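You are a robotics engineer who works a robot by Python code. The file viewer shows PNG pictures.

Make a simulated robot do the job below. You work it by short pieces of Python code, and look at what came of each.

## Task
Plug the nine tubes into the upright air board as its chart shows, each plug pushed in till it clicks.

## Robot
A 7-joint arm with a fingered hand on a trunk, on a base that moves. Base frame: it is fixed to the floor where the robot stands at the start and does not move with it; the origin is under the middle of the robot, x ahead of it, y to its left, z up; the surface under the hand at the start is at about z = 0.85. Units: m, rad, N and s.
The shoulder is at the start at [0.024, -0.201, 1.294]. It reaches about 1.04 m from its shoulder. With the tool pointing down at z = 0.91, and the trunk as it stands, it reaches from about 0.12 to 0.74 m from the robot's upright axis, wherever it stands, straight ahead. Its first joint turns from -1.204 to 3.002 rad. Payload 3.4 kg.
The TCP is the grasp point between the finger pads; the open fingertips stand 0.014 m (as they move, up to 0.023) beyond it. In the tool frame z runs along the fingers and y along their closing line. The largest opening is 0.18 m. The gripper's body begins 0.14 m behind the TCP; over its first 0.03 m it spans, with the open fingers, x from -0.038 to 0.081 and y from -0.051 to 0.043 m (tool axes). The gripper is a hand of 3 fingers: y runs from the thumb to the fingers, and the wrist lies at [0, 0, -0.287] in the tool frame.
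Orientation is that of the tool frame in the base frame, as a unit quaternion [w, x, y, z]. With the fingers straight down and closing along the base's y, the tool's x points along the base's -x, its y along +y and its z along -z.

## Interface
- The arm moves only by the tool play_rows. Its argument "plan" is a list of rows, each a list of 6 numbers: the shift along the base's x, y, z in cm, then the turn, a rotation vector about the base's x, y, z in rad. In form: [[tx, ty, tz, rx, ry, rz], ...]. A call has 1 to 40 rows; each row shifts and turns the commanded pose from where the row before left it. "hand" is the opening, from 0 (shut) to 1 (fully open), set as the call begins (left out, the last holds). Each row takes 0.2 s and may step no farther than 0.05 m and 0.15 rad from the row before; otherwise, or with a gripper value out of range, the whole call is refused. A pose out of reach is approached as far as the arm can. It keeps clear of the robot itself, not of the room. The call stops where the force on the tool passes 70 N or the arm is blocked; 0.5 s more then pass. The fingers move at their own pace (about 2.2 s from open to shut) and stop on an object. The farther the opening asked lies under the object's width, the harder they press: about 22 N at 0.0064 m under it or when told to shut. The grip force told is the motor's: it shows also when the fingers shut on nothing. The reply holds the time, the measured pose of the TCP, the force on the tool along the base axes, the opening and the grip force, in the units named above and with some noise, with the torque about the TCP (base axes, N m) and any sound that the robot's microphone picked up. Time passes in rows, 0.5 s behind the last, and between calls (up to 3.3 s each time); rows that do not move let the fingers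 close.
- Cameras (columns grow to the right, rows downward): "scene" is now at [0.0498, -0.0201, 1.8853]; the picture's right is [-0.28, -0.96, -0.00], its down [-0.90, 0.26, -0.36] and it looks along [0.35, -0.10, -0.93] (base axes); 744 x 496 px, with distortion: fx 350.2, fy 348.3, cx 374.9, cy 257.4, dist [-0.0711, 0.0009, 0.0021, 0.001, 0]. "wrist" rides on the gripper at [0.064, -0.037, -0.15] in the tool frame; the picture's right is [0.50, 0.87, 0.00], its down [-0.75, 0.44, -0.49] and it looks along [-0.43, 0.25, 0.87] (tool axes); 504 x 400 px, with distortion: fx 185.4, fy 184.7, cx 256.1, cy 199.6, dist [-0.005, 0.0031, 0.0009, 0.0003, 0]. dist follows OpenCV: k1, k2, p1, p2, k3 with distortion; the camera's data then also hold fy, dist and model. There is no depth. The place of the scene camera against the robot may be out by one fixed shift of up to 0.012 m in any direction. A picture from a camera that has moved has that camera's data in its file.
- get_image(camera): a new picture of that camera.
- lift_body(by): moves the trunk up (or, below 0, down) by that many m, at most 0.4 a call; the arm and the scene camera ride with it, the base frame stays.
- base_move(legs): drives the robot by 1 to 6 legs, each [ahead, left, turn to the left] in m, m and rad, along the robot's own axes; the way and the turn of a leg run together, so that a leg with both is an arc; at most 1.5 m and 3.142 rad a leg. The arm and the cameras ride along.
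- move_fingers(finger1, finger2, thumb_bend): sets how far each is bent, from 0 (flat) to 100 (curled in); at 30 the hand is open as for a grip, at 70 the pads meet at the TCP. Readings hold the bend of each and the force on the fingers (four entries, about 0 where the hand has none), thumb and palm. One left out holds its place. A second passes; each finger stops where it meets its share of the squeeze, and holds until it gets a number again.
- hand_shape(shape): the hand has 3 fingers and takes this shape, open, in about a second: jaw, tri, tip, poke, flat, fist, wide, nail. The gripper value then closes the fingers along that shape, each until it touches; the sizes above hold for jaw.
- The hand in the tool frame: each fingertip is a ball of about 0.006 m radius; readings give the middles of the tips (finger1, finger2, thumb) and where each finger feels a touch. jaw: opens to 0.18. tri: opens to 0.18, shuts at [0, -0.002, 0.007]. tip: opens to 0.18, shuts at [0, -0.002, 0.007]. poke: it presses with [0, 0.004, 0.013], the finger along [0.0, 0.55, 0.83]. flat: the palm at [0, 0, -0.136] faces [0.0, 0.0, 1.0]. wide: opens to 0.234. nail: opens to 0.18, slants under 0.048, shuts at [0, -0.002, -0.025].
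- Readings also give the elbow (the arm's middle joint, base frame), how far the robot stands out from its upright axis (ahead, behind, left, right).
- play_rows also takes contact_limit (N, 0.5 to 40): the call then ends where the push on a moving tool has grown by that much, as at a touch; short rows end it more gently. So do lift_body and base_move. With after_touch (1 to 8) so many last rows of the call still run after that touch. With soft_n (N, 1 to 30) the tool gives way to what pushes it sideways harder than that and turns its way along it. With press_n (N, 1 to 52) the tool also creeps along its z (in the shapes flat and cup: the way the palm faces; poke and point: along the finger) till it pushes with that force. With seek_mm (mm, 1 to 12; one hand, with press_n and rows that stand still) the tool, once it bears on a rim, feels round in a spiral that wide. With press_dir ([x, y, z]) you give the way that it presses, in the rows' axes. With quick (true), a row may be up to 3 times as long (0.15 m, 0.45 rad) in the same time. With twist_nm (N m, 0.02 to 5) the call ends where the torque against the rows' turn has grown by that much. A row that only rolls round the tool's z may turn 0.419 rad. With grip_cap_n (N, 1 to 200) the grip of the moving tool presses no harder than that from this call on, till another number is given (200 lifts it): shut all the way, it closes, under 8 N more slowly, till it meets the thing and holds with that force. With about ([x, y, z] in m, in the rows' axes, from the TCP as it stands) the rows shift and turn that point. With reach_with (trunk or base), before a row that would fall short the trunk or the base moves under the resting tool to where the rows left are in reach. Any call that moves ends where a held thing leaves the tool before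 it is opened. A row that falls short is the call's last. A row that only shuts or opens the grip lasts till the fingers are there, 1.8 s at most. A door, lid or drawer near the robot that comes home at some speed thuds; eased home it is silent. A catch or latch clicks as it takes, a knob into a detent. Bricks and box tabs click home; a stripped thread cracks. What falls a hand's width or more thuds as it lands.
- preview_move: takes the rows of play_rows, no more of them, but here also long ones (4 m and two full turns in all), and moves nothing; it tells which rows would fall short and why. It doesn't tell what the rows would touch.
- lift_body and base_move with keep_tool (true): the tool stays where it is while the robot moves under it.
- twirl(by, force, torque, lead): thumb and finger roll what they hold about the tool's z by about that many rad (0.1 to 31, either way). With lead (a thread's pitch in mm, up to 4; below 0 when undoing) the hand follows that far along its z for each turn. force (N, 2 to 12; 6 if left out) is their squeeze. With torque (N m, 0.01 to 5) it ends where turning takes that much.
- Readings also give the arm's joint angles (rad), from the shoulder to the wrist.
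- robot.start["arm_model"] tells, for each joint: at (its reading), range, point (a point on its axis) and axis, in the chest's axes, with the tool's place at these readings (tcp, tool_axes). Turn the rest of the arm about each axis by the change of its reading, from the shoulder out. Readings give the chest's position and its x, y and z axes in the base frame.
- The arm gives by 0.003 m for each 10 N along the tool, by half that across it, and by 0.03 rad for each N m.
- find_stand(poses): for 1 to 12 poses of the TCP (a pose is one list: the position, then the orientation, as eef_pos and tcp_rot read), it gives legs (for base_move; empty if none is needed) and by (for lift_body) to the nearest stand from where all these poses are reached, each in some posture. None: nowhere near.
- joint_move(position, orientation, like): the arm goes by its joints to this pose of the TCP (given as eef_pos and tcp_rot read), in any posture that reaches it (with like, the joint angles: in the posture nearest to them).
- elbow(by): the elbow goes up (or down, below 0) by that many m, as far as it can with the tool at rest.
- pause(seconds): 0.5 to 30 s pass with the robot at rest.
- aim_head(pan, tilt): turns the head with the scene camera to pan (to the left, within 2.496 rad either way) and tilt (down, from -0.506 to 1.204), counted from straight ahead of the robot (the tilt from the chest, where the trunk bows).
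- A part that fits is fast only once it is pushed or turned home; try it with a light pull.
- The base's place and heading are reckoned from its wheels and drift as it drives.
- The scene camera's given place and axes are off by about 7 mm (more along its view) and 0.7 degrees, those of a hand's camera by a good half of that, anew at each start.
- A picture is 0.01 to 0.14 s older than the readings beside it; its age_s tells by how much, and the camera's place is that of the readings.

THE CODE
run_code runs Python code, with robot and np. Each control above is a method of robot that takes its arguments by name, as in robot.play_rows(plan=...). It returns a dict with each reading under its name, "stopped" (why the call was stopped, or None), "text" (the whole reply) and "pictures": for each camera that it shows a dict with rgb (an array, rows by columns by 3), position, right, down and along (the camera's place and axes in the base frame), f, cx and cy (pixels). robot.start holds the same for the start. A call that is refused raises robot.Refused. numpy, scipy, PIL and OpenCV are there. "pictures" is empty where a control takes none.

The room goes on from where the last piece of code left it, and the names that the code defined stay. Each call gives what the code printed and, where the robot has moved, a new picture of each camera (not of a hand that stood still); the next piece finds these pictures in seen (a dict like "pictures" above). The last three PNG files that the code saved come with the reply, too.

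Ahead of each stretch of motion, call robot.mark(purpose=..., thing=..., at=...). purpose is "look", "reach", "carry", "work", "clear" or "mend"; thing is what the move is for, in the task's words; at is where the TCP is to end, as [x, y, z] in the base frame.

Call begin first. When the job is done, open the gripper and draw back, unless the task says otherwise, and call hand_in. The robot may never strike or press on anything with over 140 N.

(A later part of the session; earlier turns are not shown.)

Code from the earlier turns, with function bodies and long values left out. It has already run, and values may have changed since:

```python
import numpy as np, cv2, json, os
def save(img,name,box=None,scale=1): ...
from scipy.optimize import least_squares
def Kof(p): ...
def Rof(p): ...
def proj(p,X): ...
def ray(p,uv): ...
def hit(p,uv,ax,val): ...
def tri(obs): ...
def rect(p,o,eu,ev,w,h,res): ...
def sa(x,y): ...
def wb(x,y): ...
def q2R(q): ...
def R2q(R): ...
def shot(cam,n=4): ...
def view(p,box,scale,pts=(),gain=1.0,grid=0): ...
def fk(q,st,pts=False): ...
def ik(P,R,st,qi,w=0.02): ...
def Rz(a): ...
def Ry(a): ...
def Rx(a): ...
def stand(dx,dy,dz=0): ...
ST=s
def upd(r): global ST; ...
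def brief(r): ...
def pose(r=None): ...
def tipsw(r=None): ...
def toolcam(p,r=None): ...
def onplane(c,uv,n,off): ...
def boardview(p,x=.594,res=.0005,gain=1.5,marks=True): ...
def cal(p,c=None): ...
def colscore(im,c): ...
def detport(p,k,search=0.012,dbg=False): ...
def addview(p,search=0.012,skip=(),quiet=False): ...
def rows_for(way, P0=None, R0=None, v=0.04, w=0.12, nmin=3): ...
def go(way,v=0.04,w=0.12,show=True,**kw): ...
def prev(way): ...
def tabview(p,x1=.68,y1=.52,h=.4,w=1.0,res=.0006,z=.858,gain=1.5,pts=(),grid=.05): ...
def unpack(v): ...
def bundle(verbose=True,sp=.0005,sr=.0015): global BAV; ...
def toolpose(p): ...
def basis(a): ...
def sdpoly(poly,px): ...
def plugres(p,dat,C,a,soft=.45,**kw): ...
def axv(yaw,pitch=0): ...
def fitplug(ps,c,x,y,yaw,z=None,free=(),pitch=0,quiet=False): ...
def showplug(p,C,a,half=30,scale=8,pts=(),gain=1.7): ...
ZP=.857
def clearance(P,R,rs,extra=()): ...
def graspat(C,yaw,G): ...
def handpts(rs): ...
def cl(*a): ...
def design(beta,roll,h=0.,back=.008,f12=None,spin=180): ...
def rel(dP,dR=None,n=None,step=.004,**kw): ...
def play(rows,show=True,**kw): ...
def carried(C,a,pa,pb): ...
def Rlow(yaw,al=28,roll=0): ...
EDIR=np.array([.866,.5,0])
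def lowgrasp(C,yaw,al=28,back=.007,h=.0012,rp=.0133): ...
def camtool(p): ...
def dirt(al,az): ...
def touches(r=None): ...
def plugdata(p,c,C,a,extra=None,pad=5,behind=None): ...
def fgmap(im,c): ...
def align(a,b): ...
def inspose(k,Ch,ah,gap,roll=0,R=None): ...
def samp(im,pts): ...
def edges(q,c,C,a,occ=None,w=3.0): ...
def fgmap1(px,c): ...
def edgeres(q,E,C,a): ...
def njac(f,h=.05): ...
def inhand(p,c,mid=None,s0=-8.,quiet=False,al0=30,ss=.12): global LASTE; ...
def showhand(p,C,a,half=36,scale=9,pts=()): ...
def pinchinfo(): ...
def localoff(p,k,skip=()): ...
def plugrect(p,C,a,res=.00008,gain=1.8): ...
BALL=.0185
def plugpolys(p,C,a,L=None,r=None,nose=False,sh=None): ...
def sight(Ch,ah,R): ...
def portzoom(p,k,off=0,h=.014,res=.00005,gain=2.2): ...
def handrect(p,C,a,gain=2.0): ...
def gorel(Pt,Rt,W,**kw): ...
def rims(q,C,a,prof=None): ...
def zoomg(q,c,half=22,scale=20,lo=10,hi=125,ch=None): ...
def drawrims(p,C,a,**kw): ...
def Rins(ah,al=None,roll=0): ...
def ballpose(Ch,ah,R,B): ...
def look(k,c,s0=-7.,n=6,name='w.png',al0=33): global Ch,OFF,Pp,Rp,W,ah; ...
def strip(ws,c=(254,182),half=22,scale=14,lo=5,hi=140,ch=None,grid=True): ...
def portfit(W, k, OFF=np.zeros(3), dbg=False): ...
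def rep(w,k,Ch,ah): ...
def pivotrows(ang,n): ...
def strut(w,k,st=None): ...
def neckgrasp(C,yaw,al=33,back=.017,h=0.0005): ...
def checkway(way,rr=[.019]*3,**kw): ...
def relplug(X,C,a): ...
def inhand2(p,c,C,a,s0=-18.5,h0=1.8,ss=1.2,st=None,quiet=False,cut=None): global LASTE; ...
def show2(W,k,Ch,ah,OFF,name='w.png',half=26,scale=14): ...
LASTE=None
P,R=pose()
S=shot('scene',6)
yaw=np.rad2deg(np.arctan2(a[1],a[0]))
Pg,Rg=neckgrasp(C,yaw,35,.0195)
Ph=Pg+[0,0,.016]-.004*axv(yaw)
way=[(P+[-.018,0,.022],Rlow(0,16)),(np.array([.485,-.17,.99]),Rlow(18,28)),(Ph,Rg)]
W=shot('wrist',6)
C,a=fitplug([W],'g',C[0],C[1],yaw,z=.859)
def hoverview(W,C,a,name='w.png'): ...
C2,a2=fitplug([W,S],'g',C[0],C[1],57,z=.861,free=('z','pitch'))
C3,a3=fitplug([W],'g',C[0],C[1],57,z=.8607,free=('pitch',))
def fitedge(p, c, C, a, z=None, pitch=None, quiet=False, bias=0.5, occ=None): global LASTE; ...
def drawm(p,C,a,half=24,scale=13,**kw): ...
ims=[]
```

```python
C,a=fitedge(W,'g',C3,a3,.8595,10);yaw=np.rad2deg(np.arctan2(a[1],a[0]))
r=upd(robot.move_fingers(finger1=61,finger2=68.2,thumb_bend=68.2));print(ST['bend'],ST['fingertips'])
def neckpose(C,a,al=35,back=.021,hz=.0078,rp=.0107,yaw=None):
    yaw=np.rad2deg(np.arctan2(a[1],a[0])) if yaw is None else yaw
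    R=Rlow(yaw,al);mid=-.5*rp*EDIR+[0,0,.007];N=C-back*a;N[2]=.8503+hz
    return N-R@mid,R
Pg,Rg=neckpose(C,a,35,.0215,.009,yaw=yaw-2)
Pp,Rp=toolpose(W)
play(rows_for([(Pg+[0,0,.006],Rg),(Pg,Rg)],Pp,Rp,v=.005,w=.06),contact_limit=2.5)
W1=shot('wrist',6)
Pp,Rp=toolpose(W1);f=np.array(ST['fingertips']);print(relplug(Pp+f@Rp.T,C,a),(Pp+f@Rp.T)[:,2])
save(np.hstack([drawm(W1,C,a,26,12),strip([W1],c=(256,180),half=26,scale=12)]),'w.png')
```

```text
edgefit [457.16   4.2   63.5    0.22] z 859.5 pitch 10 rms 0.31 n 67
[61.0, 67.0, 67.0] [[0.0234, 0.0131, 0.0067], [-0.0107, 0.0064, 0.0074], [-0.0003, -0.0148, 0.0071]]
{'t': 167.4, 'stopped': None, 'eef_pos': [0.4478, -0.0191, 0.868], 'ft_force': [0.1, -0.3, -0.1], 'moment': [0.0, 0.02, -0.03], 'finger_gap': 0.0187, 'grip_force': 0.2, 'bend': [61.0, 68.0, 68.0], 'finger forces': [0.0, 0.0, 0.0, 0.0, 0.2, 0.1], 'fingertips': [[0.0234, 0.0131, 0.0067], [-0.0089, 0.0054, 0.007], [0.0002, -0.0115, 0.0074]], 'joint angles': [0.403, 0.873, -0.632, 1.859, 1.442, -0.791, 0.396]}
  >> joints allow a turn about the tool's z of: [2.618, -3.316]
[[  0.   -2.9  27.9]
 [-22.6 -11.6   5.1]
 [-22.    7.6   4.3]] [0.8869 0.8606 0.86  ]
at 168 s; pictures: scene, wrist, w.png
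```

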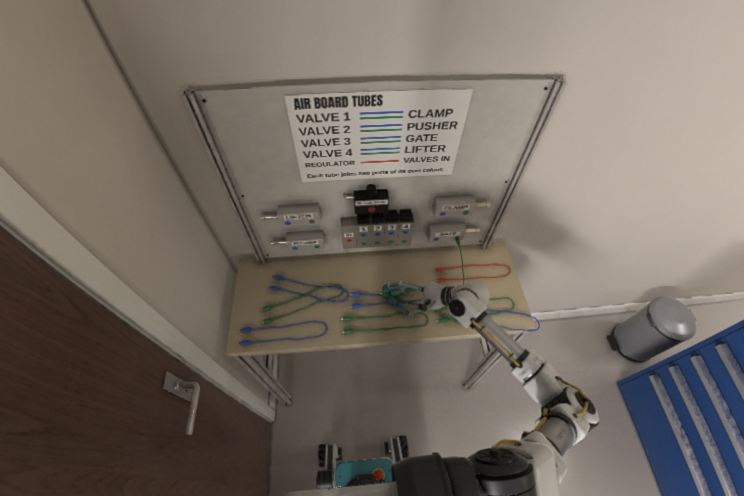

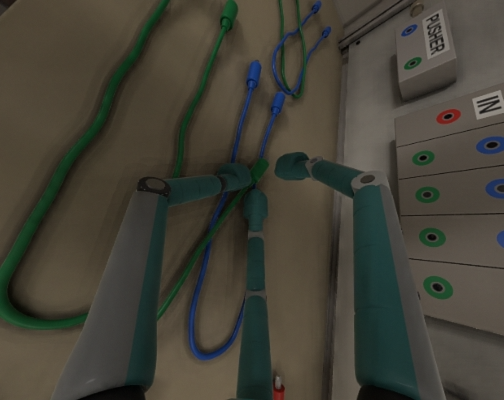

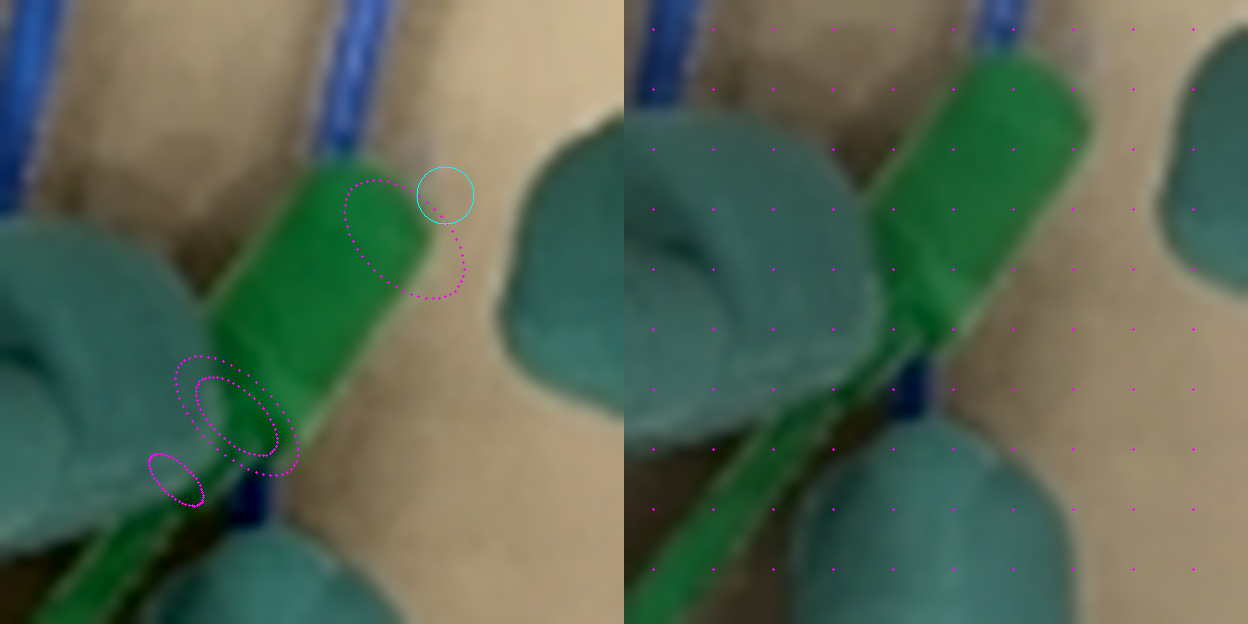

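```python
C1,a1=fitplug([W1],'g',C[0]-.002,C[1]+.001,70,z=.8595,pitch=10)
C1,a1=fitedge(W1,'g',C1,a1,.8595,10)
print(relplug(Pp+f@Rp.T,C1,a1))
for c,x,y in [('b',.466,.105),('b',.423,.105),('g',.379,.138)]: fitplug([W1],c,x,y,91)
save(np.hstack([drawm(W1,C1,a1,26,12),tabview(cal(W1),x1=C[0]+.05,y1=C[1]+.045,h=.1,w=.1,res=.00016,z=.8523,grid=.01,pts=Pp+f@Rp.T)[:624]]),'w.png')
```

```text
plug {'x': 453.5, 'y': 3.0, 'yaw': 69.0} rms 0.129 512
edgefit [453.81   3.61  69.63   0.19] z 859.5 pitch 10 rms 0.22 n 53
[[  1.4  -5.3  27.6]
 [-22.  -12.    5. ]
 [-19.3   7.    3.9]]
plug {'x': 465.1, 'y': 104.0, 'yaw': 84.4} rms 0.203 458
plug {'x': 422.7, 'y': 104.5, 'yaw': 93.1} rms 0.054 585
plug {'x': 378.8, 'y': 136.9, 'yaw': 91.0} rms 0.13 639
at 168 s; pictures: w.png
```

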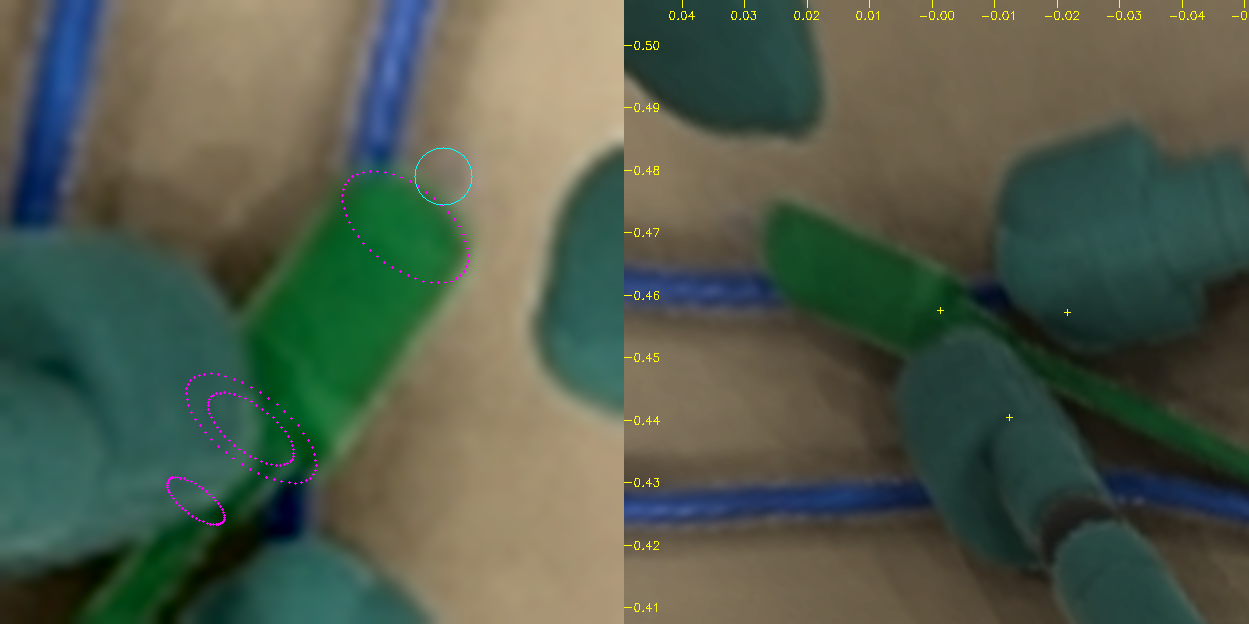

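```python
l=np.cross([0,0,1],axv(66))
r=play(rel(.012*l,n=4)+rel(-.002*l+[0,0,-.001],n=1));print(touches())
W2=shot('wrist',6);Pp,Rp=toolpose(W2);f=np.array(ST['fingertips'])
C2,a2=fitplug([W2],'g',C1[0]-.005,C1[1]+.002,62,z=.858,pitch=5)
C2,a2=fitedge(W2,'g',C2,a2,.858,5)
print(relplug(Pp+f@Rp.T,C2,a2),(Pp+f@Rp.T)[:,2])
save(np.hstack([drawm(W2,C2,a2,26,12),tabview(cal(W2),x1=C[0]+.05,y1=C[1]+.045,h=.1,w=.1,res=.00016,z=.8523,grid=.01,pts=Pp+f@Rp.T)[:624]]),'w.png')
```

```text
{'t': 168.8, 'stopped': None, 'eef_pos': [0.4382, -0.0152, 0.8678], 'ft_force': [-0.2, 0.3, 2.2], 'moment': [-0.01, 0.04, 0.01], 'finger_gap': 0.0186, 'grip_force': 0.1, 'bend': [61.0, 68.0, 68.0], 'finger forces': [0.1, 0.3, 0.1, 0.0, 0.1, 0.0], 'fingertips': [[0.0234, 0.0131, 0.0067], [-0.0089, 0.0054, 0.007], [0.0002, -0.0115, 0.0074]], 'joint angles': [0.379, 0.885, -0.634, 1.892, 1.421, -0.775, 0.421]}
  >> joints allow a turn about the tool's z of: [2.618, -3.316]
[None, None, None]
plug {'x': 448.3, 'y': 6.6, 'yaw': 63.1} rms 0.117 502
edgefit [448.84   7.57  62.75   0.2 ] z 858.0 pitch 5 rms 0.21 n 48
[[ -1.2  -0.4  27.8]
 [-21.5  -9.3   3.1]
 [-21.1   9.8   2.5]] [0.8856 0.8593 0.8586]
at 169 s; pictures: scene, wrist, w.png
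```

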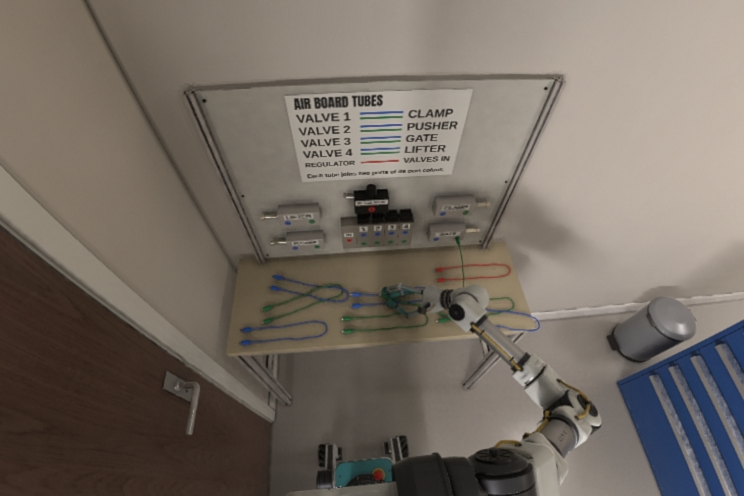

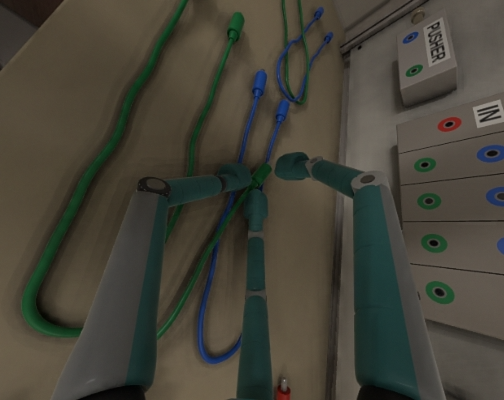

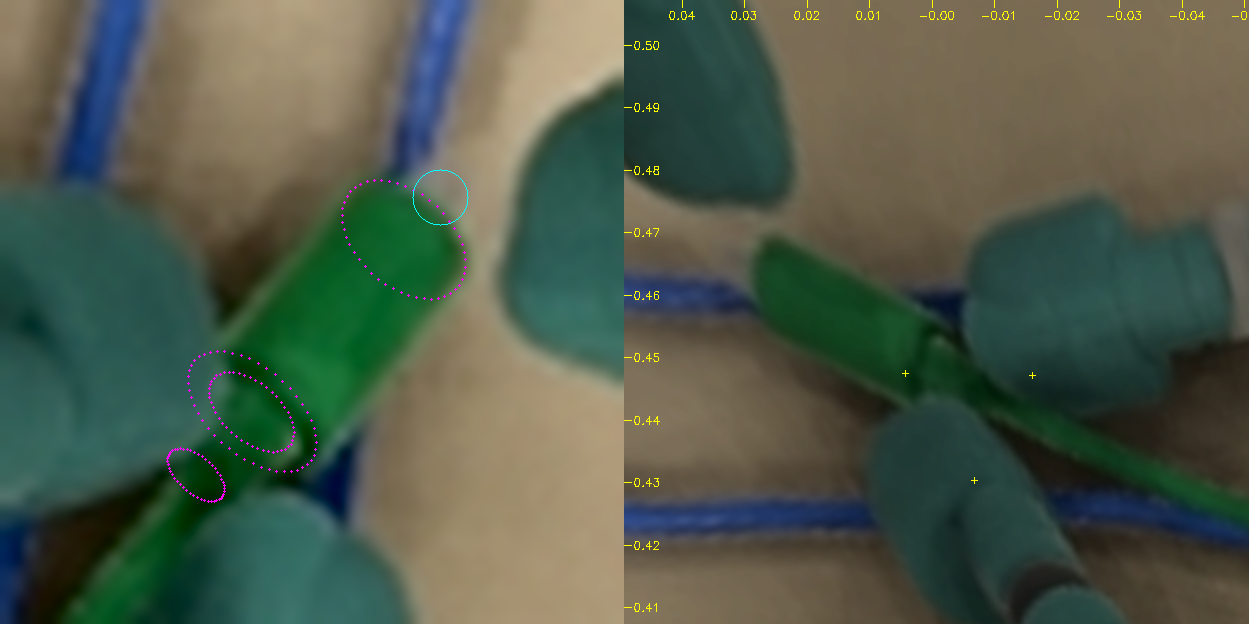

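```python
a=axv(62);l=np.cross([0,0,1],a)
r=play(rel(.0038*a-.0003*l+[0,0,-.0014],n=3)+[[0]*6]);print(touches())
W3=shot('wrist',4)
r=upd(robot.move_fingers(finger2=72,thumb_bend=71));brief(r);pinchinfo()
W4=shot('wrist',6);Pp,Rp=toolpose(W4);f=np.array(ST['fingertips'])
C2,a2=fitplug([W4],'g',C2[0],C2[1],62,z=ZP,pitch=0)
C2,a2=fitedge(W4,'g',C2,a2,ZP,0)
print(relplug(Pp+f@Rp.T,C2,a2),(Pp+f@Rp.T)[:,2])
save(np.hstack([strip([W3,W4],c=(256,180),half=24,scale=13),drawm(W4,C2,a2,24,13)]),'w.png')
```

```text
{'t': 170.0, 'stopped': None, 'eef_pos': [0.4396, -0.0118, 0.8662], 'ft_force': [-1.1, -0.4, 2.5], 'moment': [0.01, 0.02, 0.02], 'finger_gap': 0.0179, 'grip_force': 0.1, 'bend': [61.0, 68.0, 68.0], 'finger forces': [0.0, 0.1, 0.1, 0.0, 0.0, 0.1], 'fingertips': [[0.0234, 0.0131, 0.0067], [-0.0089, 0.0054, 0.007], [0.0003, -0.0098, 0.0075]], 'joint angles': [0.387, 0.874, -0.637, 1.883, 1.415, -0.78, 0.421]}
  >> joints allow a turn about the tool's z of: [2.618, -3.316]
[None, None, None]
{'t': 171.2, 'stopped': None, 'eef_pos': [0.4412, -0.0115, 0.8663], 'ft_force': [0.1, 0.5, 1.2], 'moment': [0.02, 0.02, -0.01], 'finger_gap': 0.0156, 'grip_force': 2.8, 'bend': [61.0, 70.0, 70.0], 'finger forces': [0.1, 3.3, 0.0, 0.0, 2.9, 0.0], 'fingertips': [[0.0234, 0.0131, 0.0067], [-0.0056, 0.0036, 0.0063], [-0.0004, -0.0061, 0.0071]], 'joint angles': [0.387, 0.873, -0.639, 1.881, 1.414, -0.78, 0.421]}
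  >> mean force: [-0.93, -0.52, 2.36]
  >> touch: [-, [-0.0059, -0.0003, 0.0105], [-0.0029, -0.004, 0.009]]
  pinch: centres 11.0 touches 5.0 offset e -1.7 z 3.0 F [0.1, 3.3, 0.0, 0.0, 2.9, 0.0]
plug {'x': 452.6, 'y': 11.1, 'yaw': 59.1} rms 0.08 384
edgefit [453.37  11.99  60.68   0.29] z 857.0 pitch 0 rms 0.29 n 43
[[ -4.9  -0.5  27.4]
 [-22.2  -6.9   3.1]
 [-21.8   4.1   2.4]] [0.8844 0.8601 0.8594]
at 171 s; pictures: scene, wrist, w.png
```

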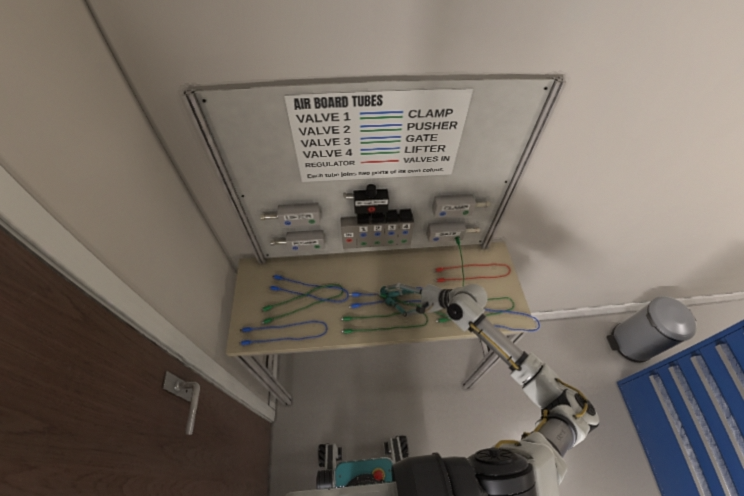

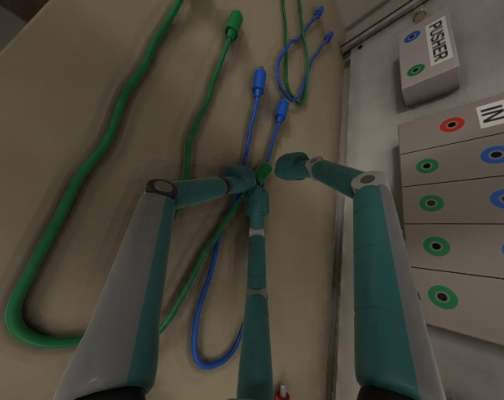

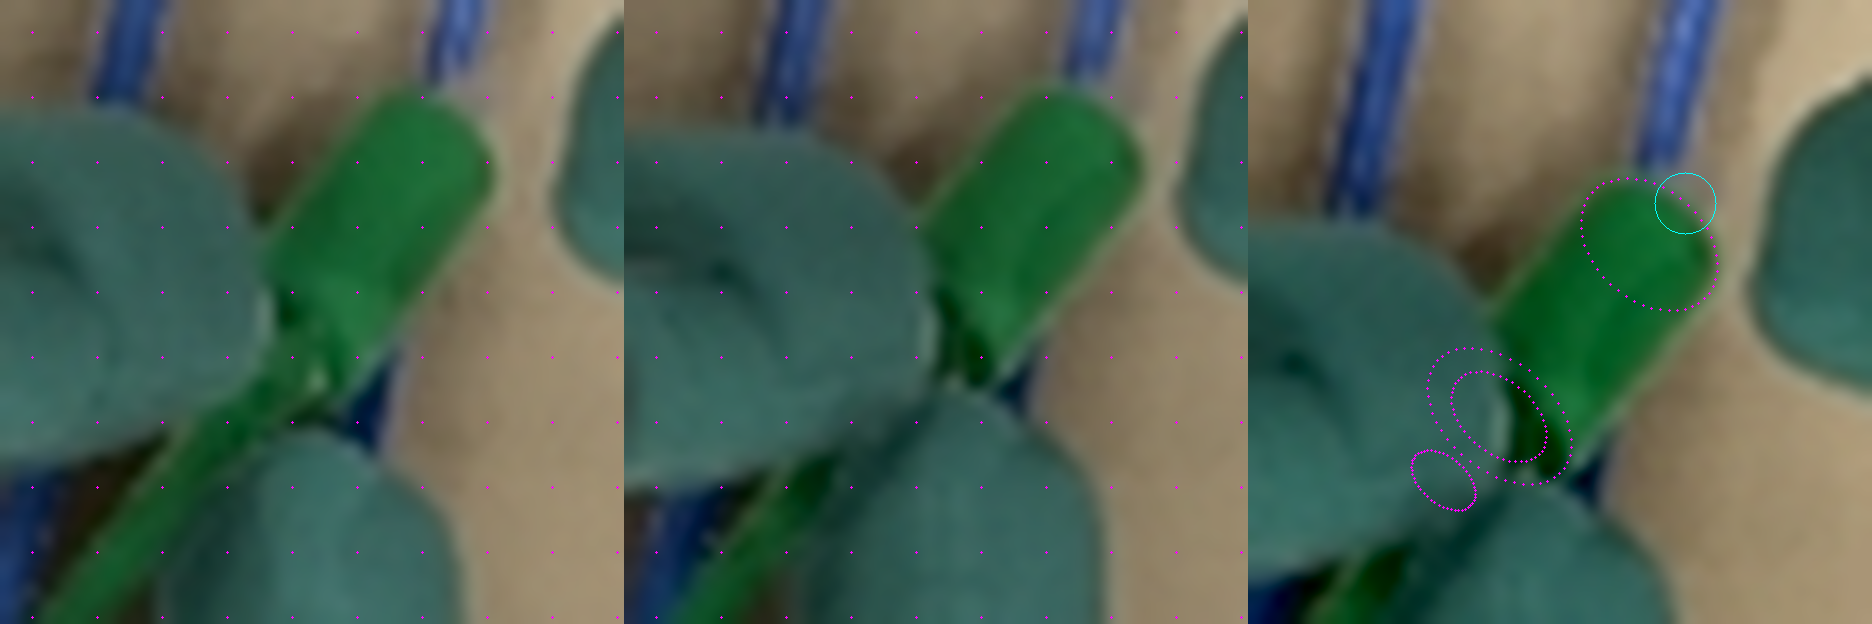

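```python
robot.mark(purpose='mend',thing='green plug lying between two blue strands',at=(pose()[0]+[.009,0,0]).round(3).tolist())
r=upd(robot.move_fingers(finger2=68.3,thumb_bend=68.3));print(ST['bend'],ST['finger forces'],ST['mean force'])
r=play(rel([.006,-.001,0],n=2)+rel([.011,-.001,-.0006],n=3)+rel([-.007,.001,0],n=3)+[[0]*6]*2);print(touches())
W2=shot('wrist',6);Pp,Rp=toolpose(W2);f=np.array(ST['fingertips'])
C2,a2=fitplug([W2],'g',C2[0]+.005,C2[1],66,z=ZP,pitch=0)
C2,a2=fitedge(W2,'g',C2,a2,ZP,0)
print(relplug(Pp+f@Rp.T,C2,a2),(Pp+f@Rp.T)[:,2])
save(np.hstack([drawm(W2,C2,a2,26,12),tabview(cal(W2),x1=C[0]+.05,y1=C[1]+.055,h=.1,w=.1,res=.00016,z=.8523,grid=.01,pts=Pp+f@Rp.T)[:624]]),'w.png')
```

```text
[61.0, 68.0, 68.0] [0.0, 0.1, 0.0, 0.1, 0.1, 0.0] [0.48, -0.03, 1.53]
{'t': 174.5, 'stopped': None, 'eef_pos': [0.4512, -0.0137, 0.8656], 'ft_force': [1.2, 0.0, 3.5], 'moment': [0.01, -0.05, -0.03], 'finger_gap': 0.0165, 'grip_force': 0.2, 'bend': [61.0, 68.0, 68.0], 'finger forces': [0.1, 0.2, 0.0, 0.0, 0.0, 0.1], 'fingertips': [[0.0234, 0.0131, 0.0067], [-0.0091, 0.0053, 0.0069], [0.0002, -0.0083, 0.0065]], 'joint angles': [0.412, 0.855, -0.641, 1.848, 1.428, -0.792, 0.4]}
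  >> mean force: [1.24, 0.16, 2.78]
  >> joints allow a turn about the tool's z of: [2.618, -3.316]
[None, None, None]
plug {'x': 463.3, 'y': 8.4, 'yaw': 60.9} rms 0.103 443
edgefit [463.81   9.22  60.81   0.19] z 857.0 pitch 0 rms 0.26 n 45
[[ -4.1  -0.3  26.9]
 [-22.1  -9.9   0.5]
 [-21.9   6.6   1.8]] [0.8839 0.8575 0.8588]
at 175 s; pictures: scene, wrist, w.png
```

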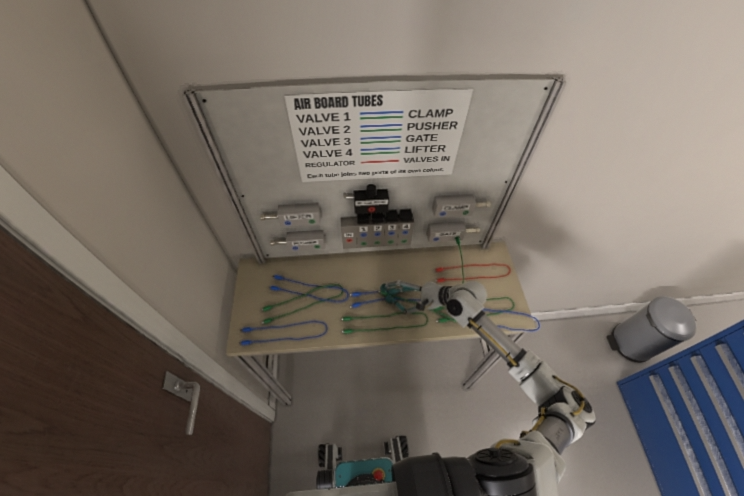

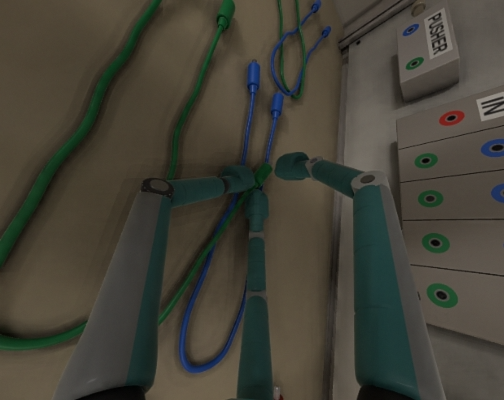

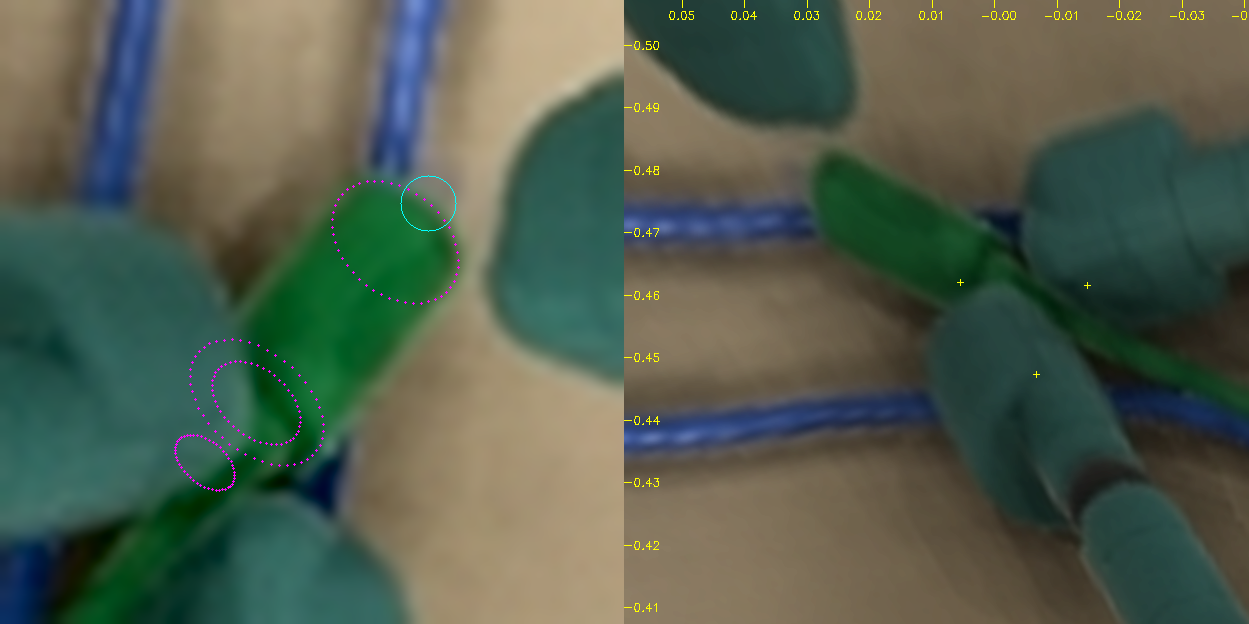

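```python
r=play(rel([-.0145,.002,-.0003],n=4)+[[0]*6]*2);print(touches())
W2=shot('wrist',6);Pp,Rp=toolpose(W2);f=np.array(ST['fingertips'])
C2,a2=fitplug([W2],'g',C2[0]-.011,C2[1],58,z=ZP,pitch=0)
C2,a2=fitedge(W2,'g',C2,a2,ZP,0)
print(relplug(Pp+f@Rp.T,C2,a2),(Pp+f@Rp.T)[:,2])
save(np.hstack([drawm(W2,C2,a2,26,12),tabview(cal(W2),x1=C[0]+.05,y1=C[1]+.055,h=.1,w=.1,res=.00016,z=.8523,grid=.01,pts=Pp+f@Rp.T)[:624]]),'w.png')
```

```text
{'t': 175.9, 'stopped': None, 'eef_pos': [0.4379, -0.0115, 0.8667], 'ft_force': [1.1, -0.8, 3.2], 'moment': [0.0, 0.01, 0.0], 'finger_gap': 0.0162, 'grip_force': 0.3, 'bend': [61.0, 68.0, 69.0], 'finger forces': [0.0, 0.2, 0.1, 0.1, 0.1, 0.0], 'fingertips': [[0.0234, 0.0131, 0.0067], [-0.0091, 0.0053, 0.0069], [0.0, -0.0086, 0.0064]], 'joint angles': [0.375, 0.878, -0.635, 1.894, 1.407, -0.771, 0.426]}
  >> mean force: [1.53, 0.18, 3.04]
  >> joints allow a turn about the tool's z of: [2.618, -3.316]
[None, None, None]
plug {'x': 449.8, 'y': 11.4, 'yaw': 64.6} rms 0.106 456
edgefit [450.32  12.5   64.22   0.31] z 857.0 pitch 0 rms 0.33 n 48
[[ -4.9  -0.2  26.8]
 [-23.5  -8.7   0.3]
 [-22.5   7.8   1.4]] [0.8838 0.8573 0.8584]
at 176 s; pictures: scene, wrist, w.png
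```

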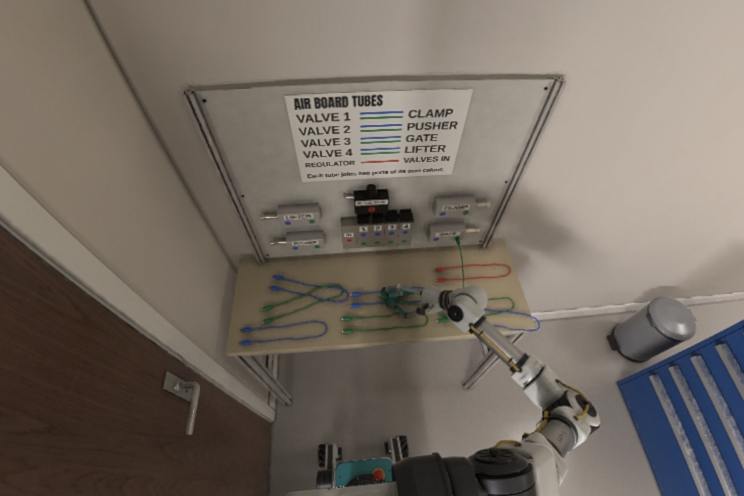

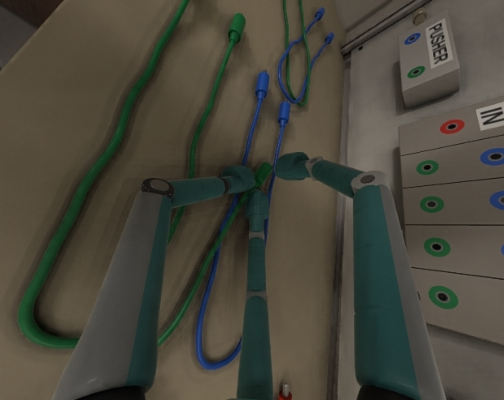

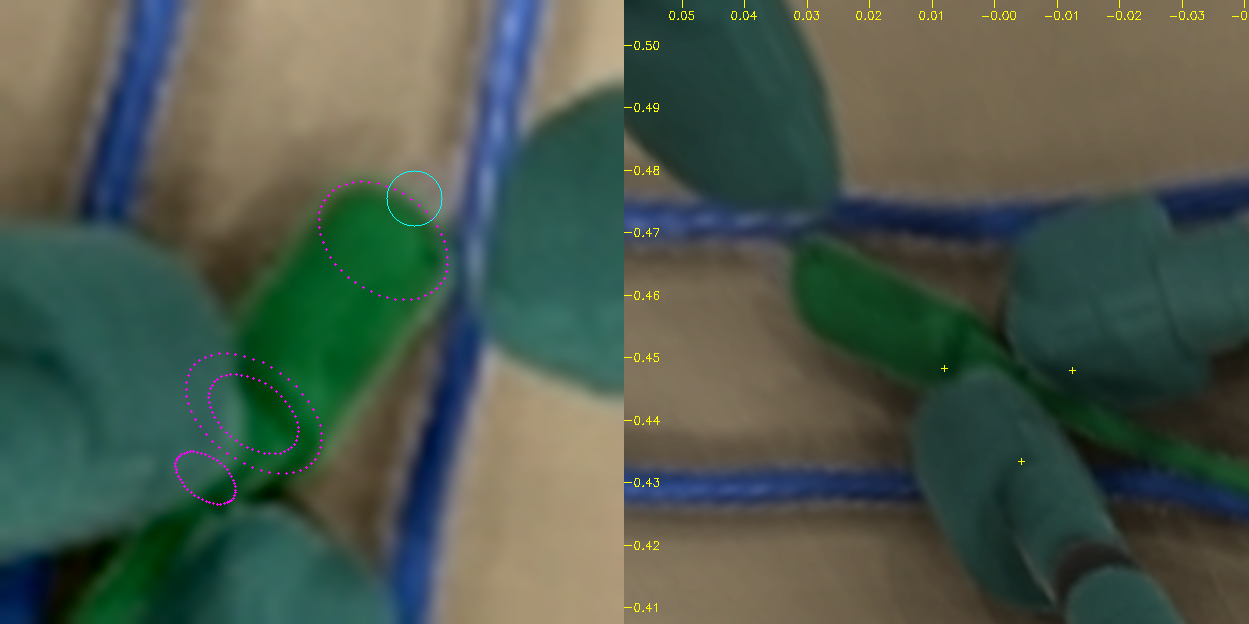

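```python
a=axv(63);l=np.cross([0,0,1],a)
robot.mark(purpose='reach',thing='other plug of the GATE green tube',at=(pose()[0]+.005*a).round(3).tolist())
r=play(rel(.0052*a+.0003*l+[0,0,-.0002],n=3));print(touches())
W3=shot('wrist',4)
r=upd(robot.move_fingers(finger2=71,thumb_bend=70));brief(r);pinchinfo()
W4=shot('wrist',6);Pp,Rp=toolpose(W4);f=np.array(ST['fingertips'])
C2,a2=fitplug([W4],'g',C2[0],C2[1],62,z=ZP,pitch=0)
C2,a2=fitedge(W4,'g',C2,a2,ZP,0)
print(relplug(Pp+f@Rp.T,C2,a2),(Pp+f@Rp.T)[:,2])
save(np.hstack([strip([W3,W4],c=(256,180),half=24,scale=13),drawm(W4,C2,a2,24,13)]),'w.png')
```

```text
{'t': 176.9, 'stopped': None, 'eef_pos': [0.4377, -0.0065, 0.8661], 'ft_force': [-1.2, -1.4, 4.2], 'moment': [0.01, 0.02, 0.0], 'finger_gap': 0.0163, 'grip_force': 0.5, 'bend': [61.0, 68.0, 68.0], 'finger forces': [0.0, 0.2, 0.0, 0.0, 0.1, 0.0], 'fingertips': [[0.0234, 0.0131, 0.0067], [-0.0091, 0.0053, 0.0069], [0.0, -0.0086, 0.0064]], 'joint angles': [0.382, 0.867, -0.642, 1.892, 1.396, -0.777, 0.436]}
  >> joints allow a turn about the tool's z of: [2.618, -3.316]
[None, None, None]
{'t': 177.8, 'stopped': None, 'eef_pos': [0.4376, -0.006, 0.866], 'ft_force': [-1.7, -1.5, 4.2], 'moment': [0.01, 0.02, 0.03], 'finger_gap': 0.0153, 'grip_force': 1.5, 'bend': [61.0, 69.0, 70.0], 'finger forces': [0.0, 1.5, 0.0, 0.1, 2.0, 0.1], 'fingertips': [[0.0234, 0.0131, 0.0067], [-0.0086, 0.0043, 0.0074], [0.0007, -0.0057, 0.007]], 'joint angles': [0.384, 0.866, -0.642, 1.89, 1.396, -0.777, 0.436]}
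  >> mean force: [-1.11, -0.91, 3.91]
  >> touch: [-, [-0.0064, 0.0012, 0.0094], [-0.0029, -0.0027, 0.0088]]
  pinch: centres 13.7 touches 5.3 offset e -0.6 z 1.9 F [0.0, 1.5, 0.0, 0.1, 2.0, 0.1]
plug {'x': 449.7, 'y': 17.0, 'yaw': 63.9} rms 0.104 424
edgefit [450.59  18.38  63.53   0.41] z 857.0 pitch 0 rms 0.25 n 48
[[ -5.7  -0.1  27. ]
 [-23.8  -7.7   0.2]
 [-21.9   5.6   3. ]] [0.884  0.8572 0.86  ]
at 178 s; pictures: scene, wrist, w.png
```

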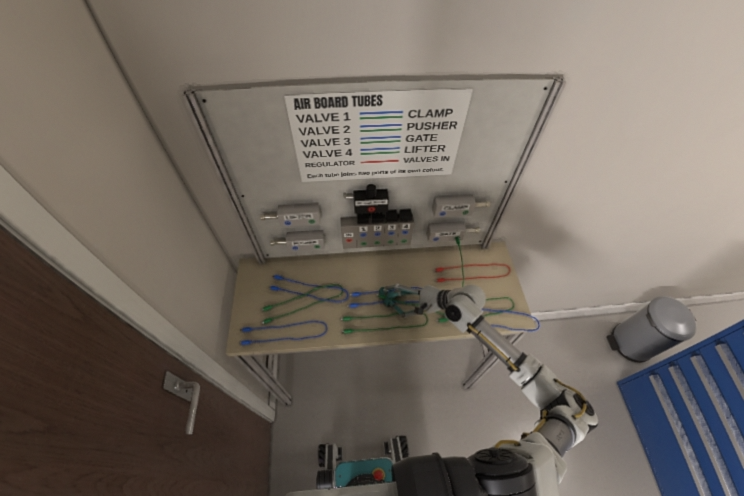

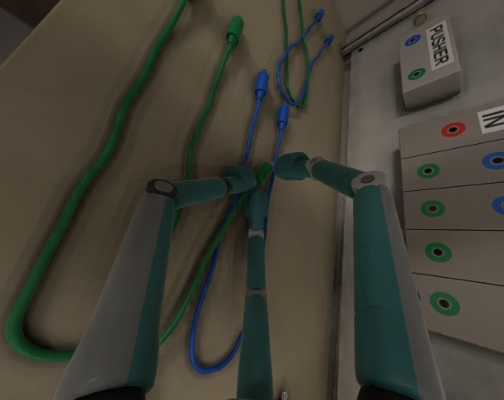

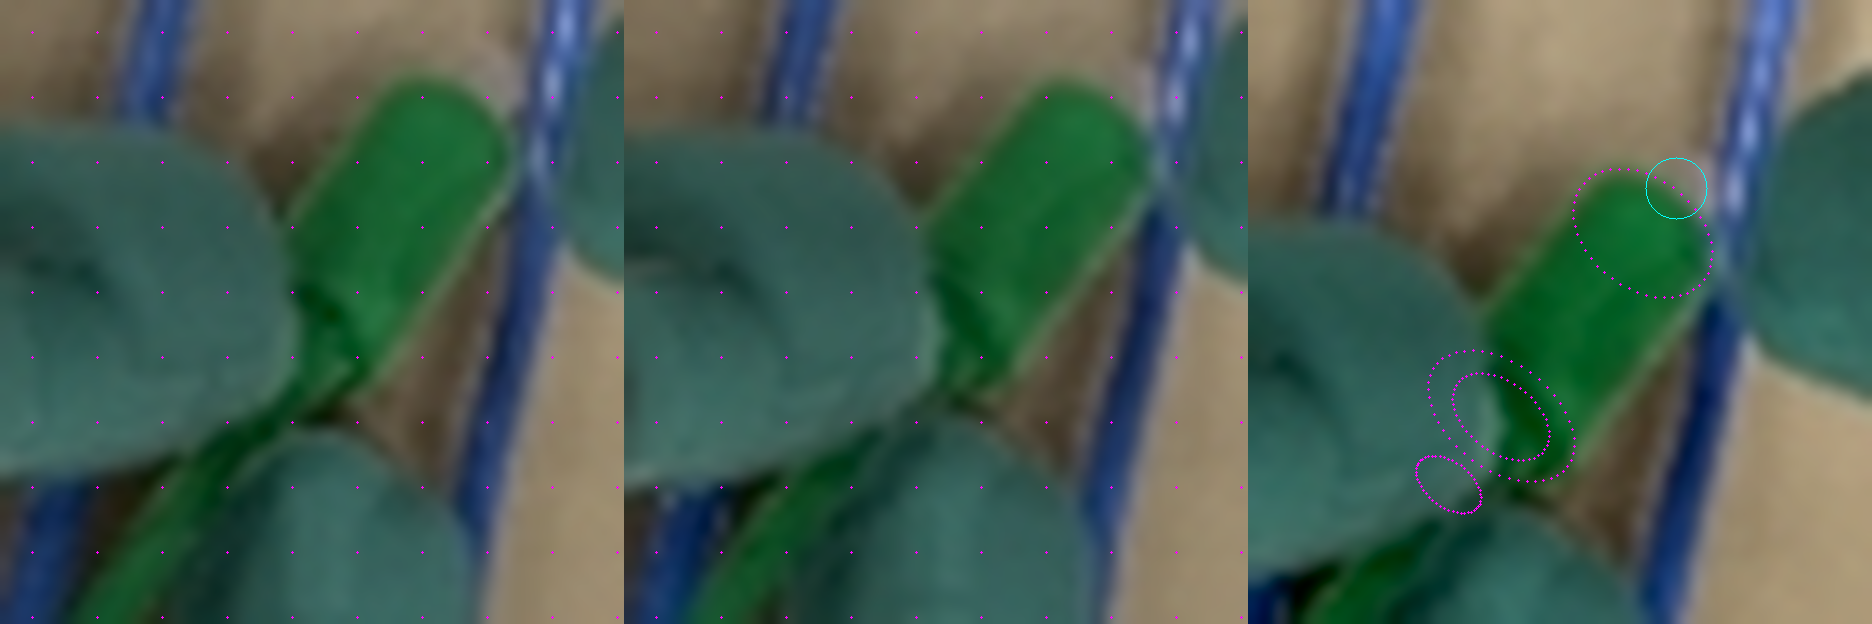

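```python
r=upd(robot.move_fingers(finger2=67.8,thumb_bend=66.6));print(ST['bend'],ST['fingertips'],ST['finger forces'],ST['mean force'])
r=play(rel(.005*a+.0005*l,n=3),show=False);print(touches(),ST['fingertips'])
W3=shot('wrist',4)
r=upd(robot.move_fingers(finger2=71,thumb_bend=69.3));brief(r);pinchinfo()
W4=shot('wrist',6);Pp,Rp=toolpose(W4);f=np.array(ST['fingertips'])
C2,a2=fitplug([W4],'g',C2[0],C2[1],62,z=ZP,pitch=0)
C2,a2=fitedge(W4,'g',C2,a2,ZP,0)
print(relplug(Pp+f@Rp.T,C2,a2),(Pp+f@Rp.T)[:,2])
save(np.hstack([strip([W3,W4],c=(256,180),half=24,scale=13),drawm(W4,C2,a2,24,13)]),'w.png')
```

```text
[61.0, 67.0, 67.0] [[0.0234, 0.0131, 0.0067], [-0.0094, 0.0062, 0.0082], [-0.0005, -0.0095, 0.006]] [0.0, 0.1, 0.0, 0.0, 0.0, 0.0] [0.28, -0.17, 3.59]
[None, array([-0.0225,  0.009 ,  0.0069]), None] [[0.0234, 0.0131, 0.0067], [-0.0116, 0.007, 0.0077], [-0.0005, -0.0095, 0.006]]
{'t': 181.7, 'stopped': None, 'eef_pos': [0.4404, -0.0023, 0.8656], 'ft_force': [-0.3, -1.8, 5.1], 'moment': [-0.01, 0.03, 0.02], 'finger_gap': 0.016, 'grip_force': 1.0, 'bend': [61.0, 68.0, 69.0], 'finger forces': [0.1, 1.2, 0.0, 0.1, 1.0, 0.0], 'fingertips': [[0.0234, 0.0131, 0.0067], [-0.01, 0.0061, 0.0068], [0.0002, -0.0075, 0.007]], 'joint angles': [0.387, 0.857, -0.648, 1.89, 1.381, -0.778, 0.447]}
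  >> mean force: [-0.71, -1.68, 4.96]
  >> touch: [-, [-0.0097, 0.0026, 0.0086], [-0.0024, -0.004, 0.0093]]
  pinch: centres 17.0 touches 9.9 offset e -1.0 z 2.0 F [0.1, 1.2, 0.0, 0.1, 1.0, 0.0]
plug {'x': 451.0, 'y': 14.8, 'yaw': 60.4} rms 0.131 411
edgefit [451.93  15.52  60.57   0.18] z 857.0 pitch 0 rms 0.38 n 43
[[ -0.6   0.9  26.7]
 [-18.9  -9.9  -0.1]
 [-17.8   7.    1.6]] [0.8837 0.8569 0.8586]
at 182 s; pictures: scene, wrist, w.png
```

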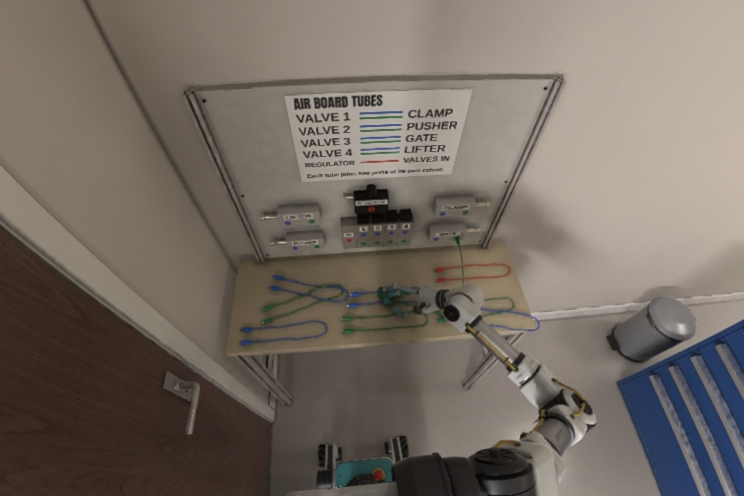

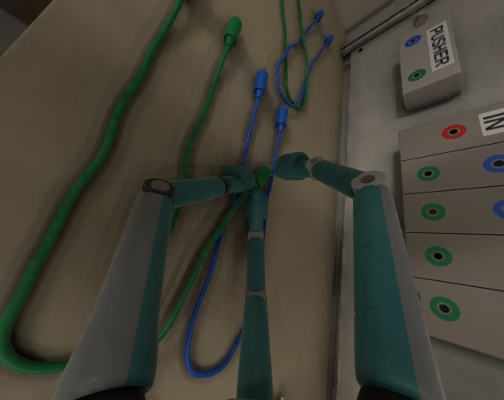

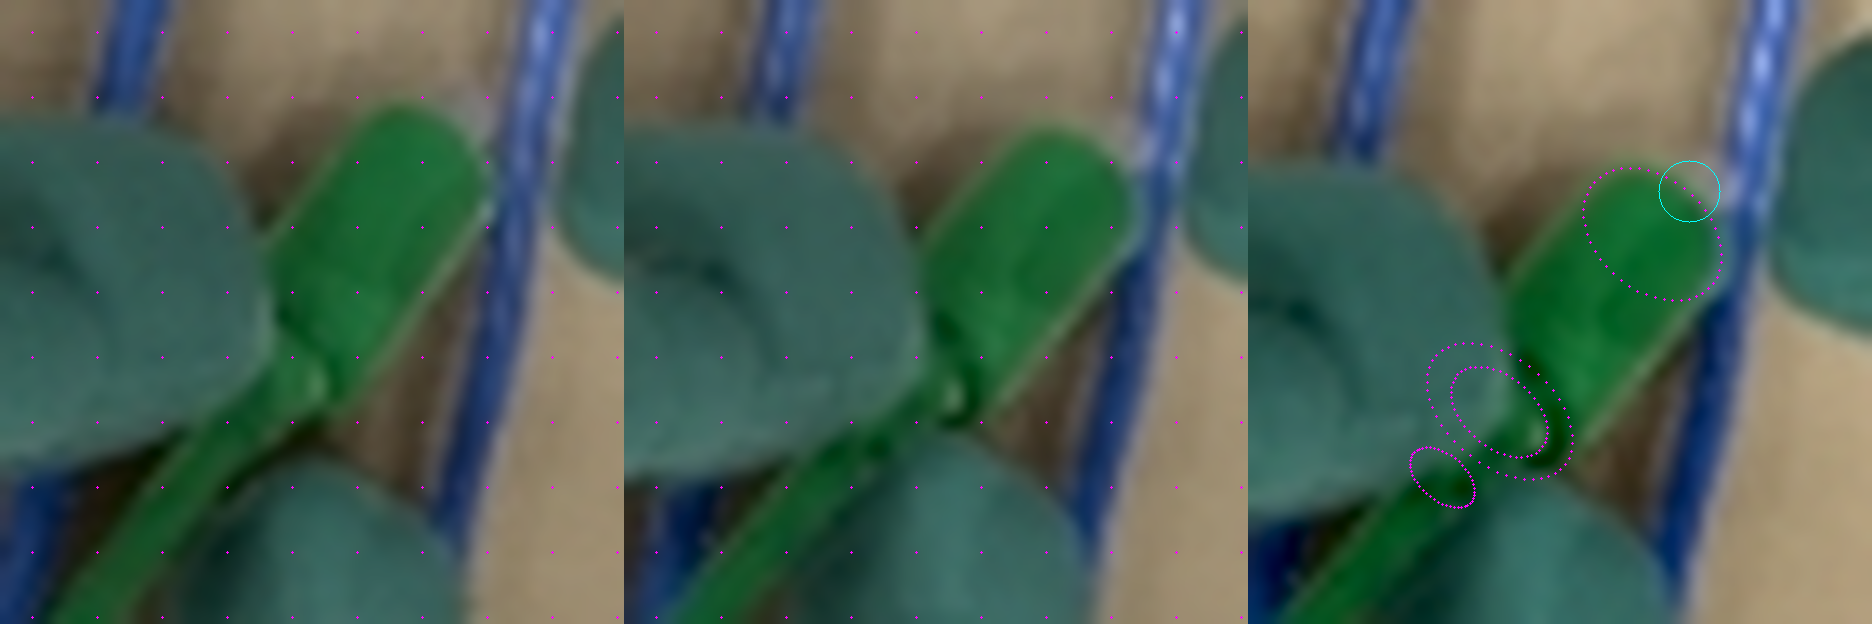

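```python
robot.mark(purpose='carry',thing='green plug to valve 3 green port',at=[.55,-.024,.985])
r=play([[0]*6]*2+rel([0,0,.0015],n=4)+[[0]*6]*2);pinchinfo()
if min(ST['finger forces'][1],ST['finger forces'][4])>1.5:
    r=play(rel([0,0,.012],n=4));pinchinfo()
W5=shot('wrist',6)
Ch,ah=inhand2(W5,'g',Rp.T@(C2-Pp),Rp.T@a2,s0=-18.3,h0=1.0);P5,R5=toolpose(W5)
save(np.hstack([strip([W4,W5],c=(256,180),half=24,scale=13),drawm(W5,P5+R5@Ch,R5@ah,24,13)]),'w.png')
```

```text
{'t': 183.5, 'stopped': None, 'eef_pos': [0.4403, -0.0009, 0.8662], 'ft_force': [0.3, -0.9, 2.3], 'moment': [0.03, 0.02, 0.03], 'finger_gap': 0.0166, 'grip_force': 1.5, 'bend': [61.0, 68.0, 68.0], 'finger forces': [0.0, 1.1, 0.0, 0.0, 1.0, 0.0], 'fingertips': [[0.0234, 0.0131, 0.0067], [-0.0103, 0.0044, 0.0065], [0.0002, -0.0075, 0.007]], 'joint angles': [0.389, 0.855, -0.649, 1.894, 1.375, -0.778, 0.452]}
  >> mean force: [0.1, -1.13, 2.21]
  >> touch: [-, [-0.0066, -0.0001, 0.0077], [-0.0043, -0.005, 0.009]]
  >> joints allow a turn about the tool's z of: [2.618, -3.491]
  pinch: centres 15.9 touches 5.6 offset e -0.8 z 1.6 F [0.0, 1.1, 0.0, 0.0, 1.0, 0.0]
inhand C [ 4.   2.4 22.3] al 35.2 az -1.1 bias 0.26 pair at [-18.4  -1.5   1. ] ball [13.   8.  37.5] rms 0.34 n 46
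at 184 s; pictures: scene, wrist, w.png
```

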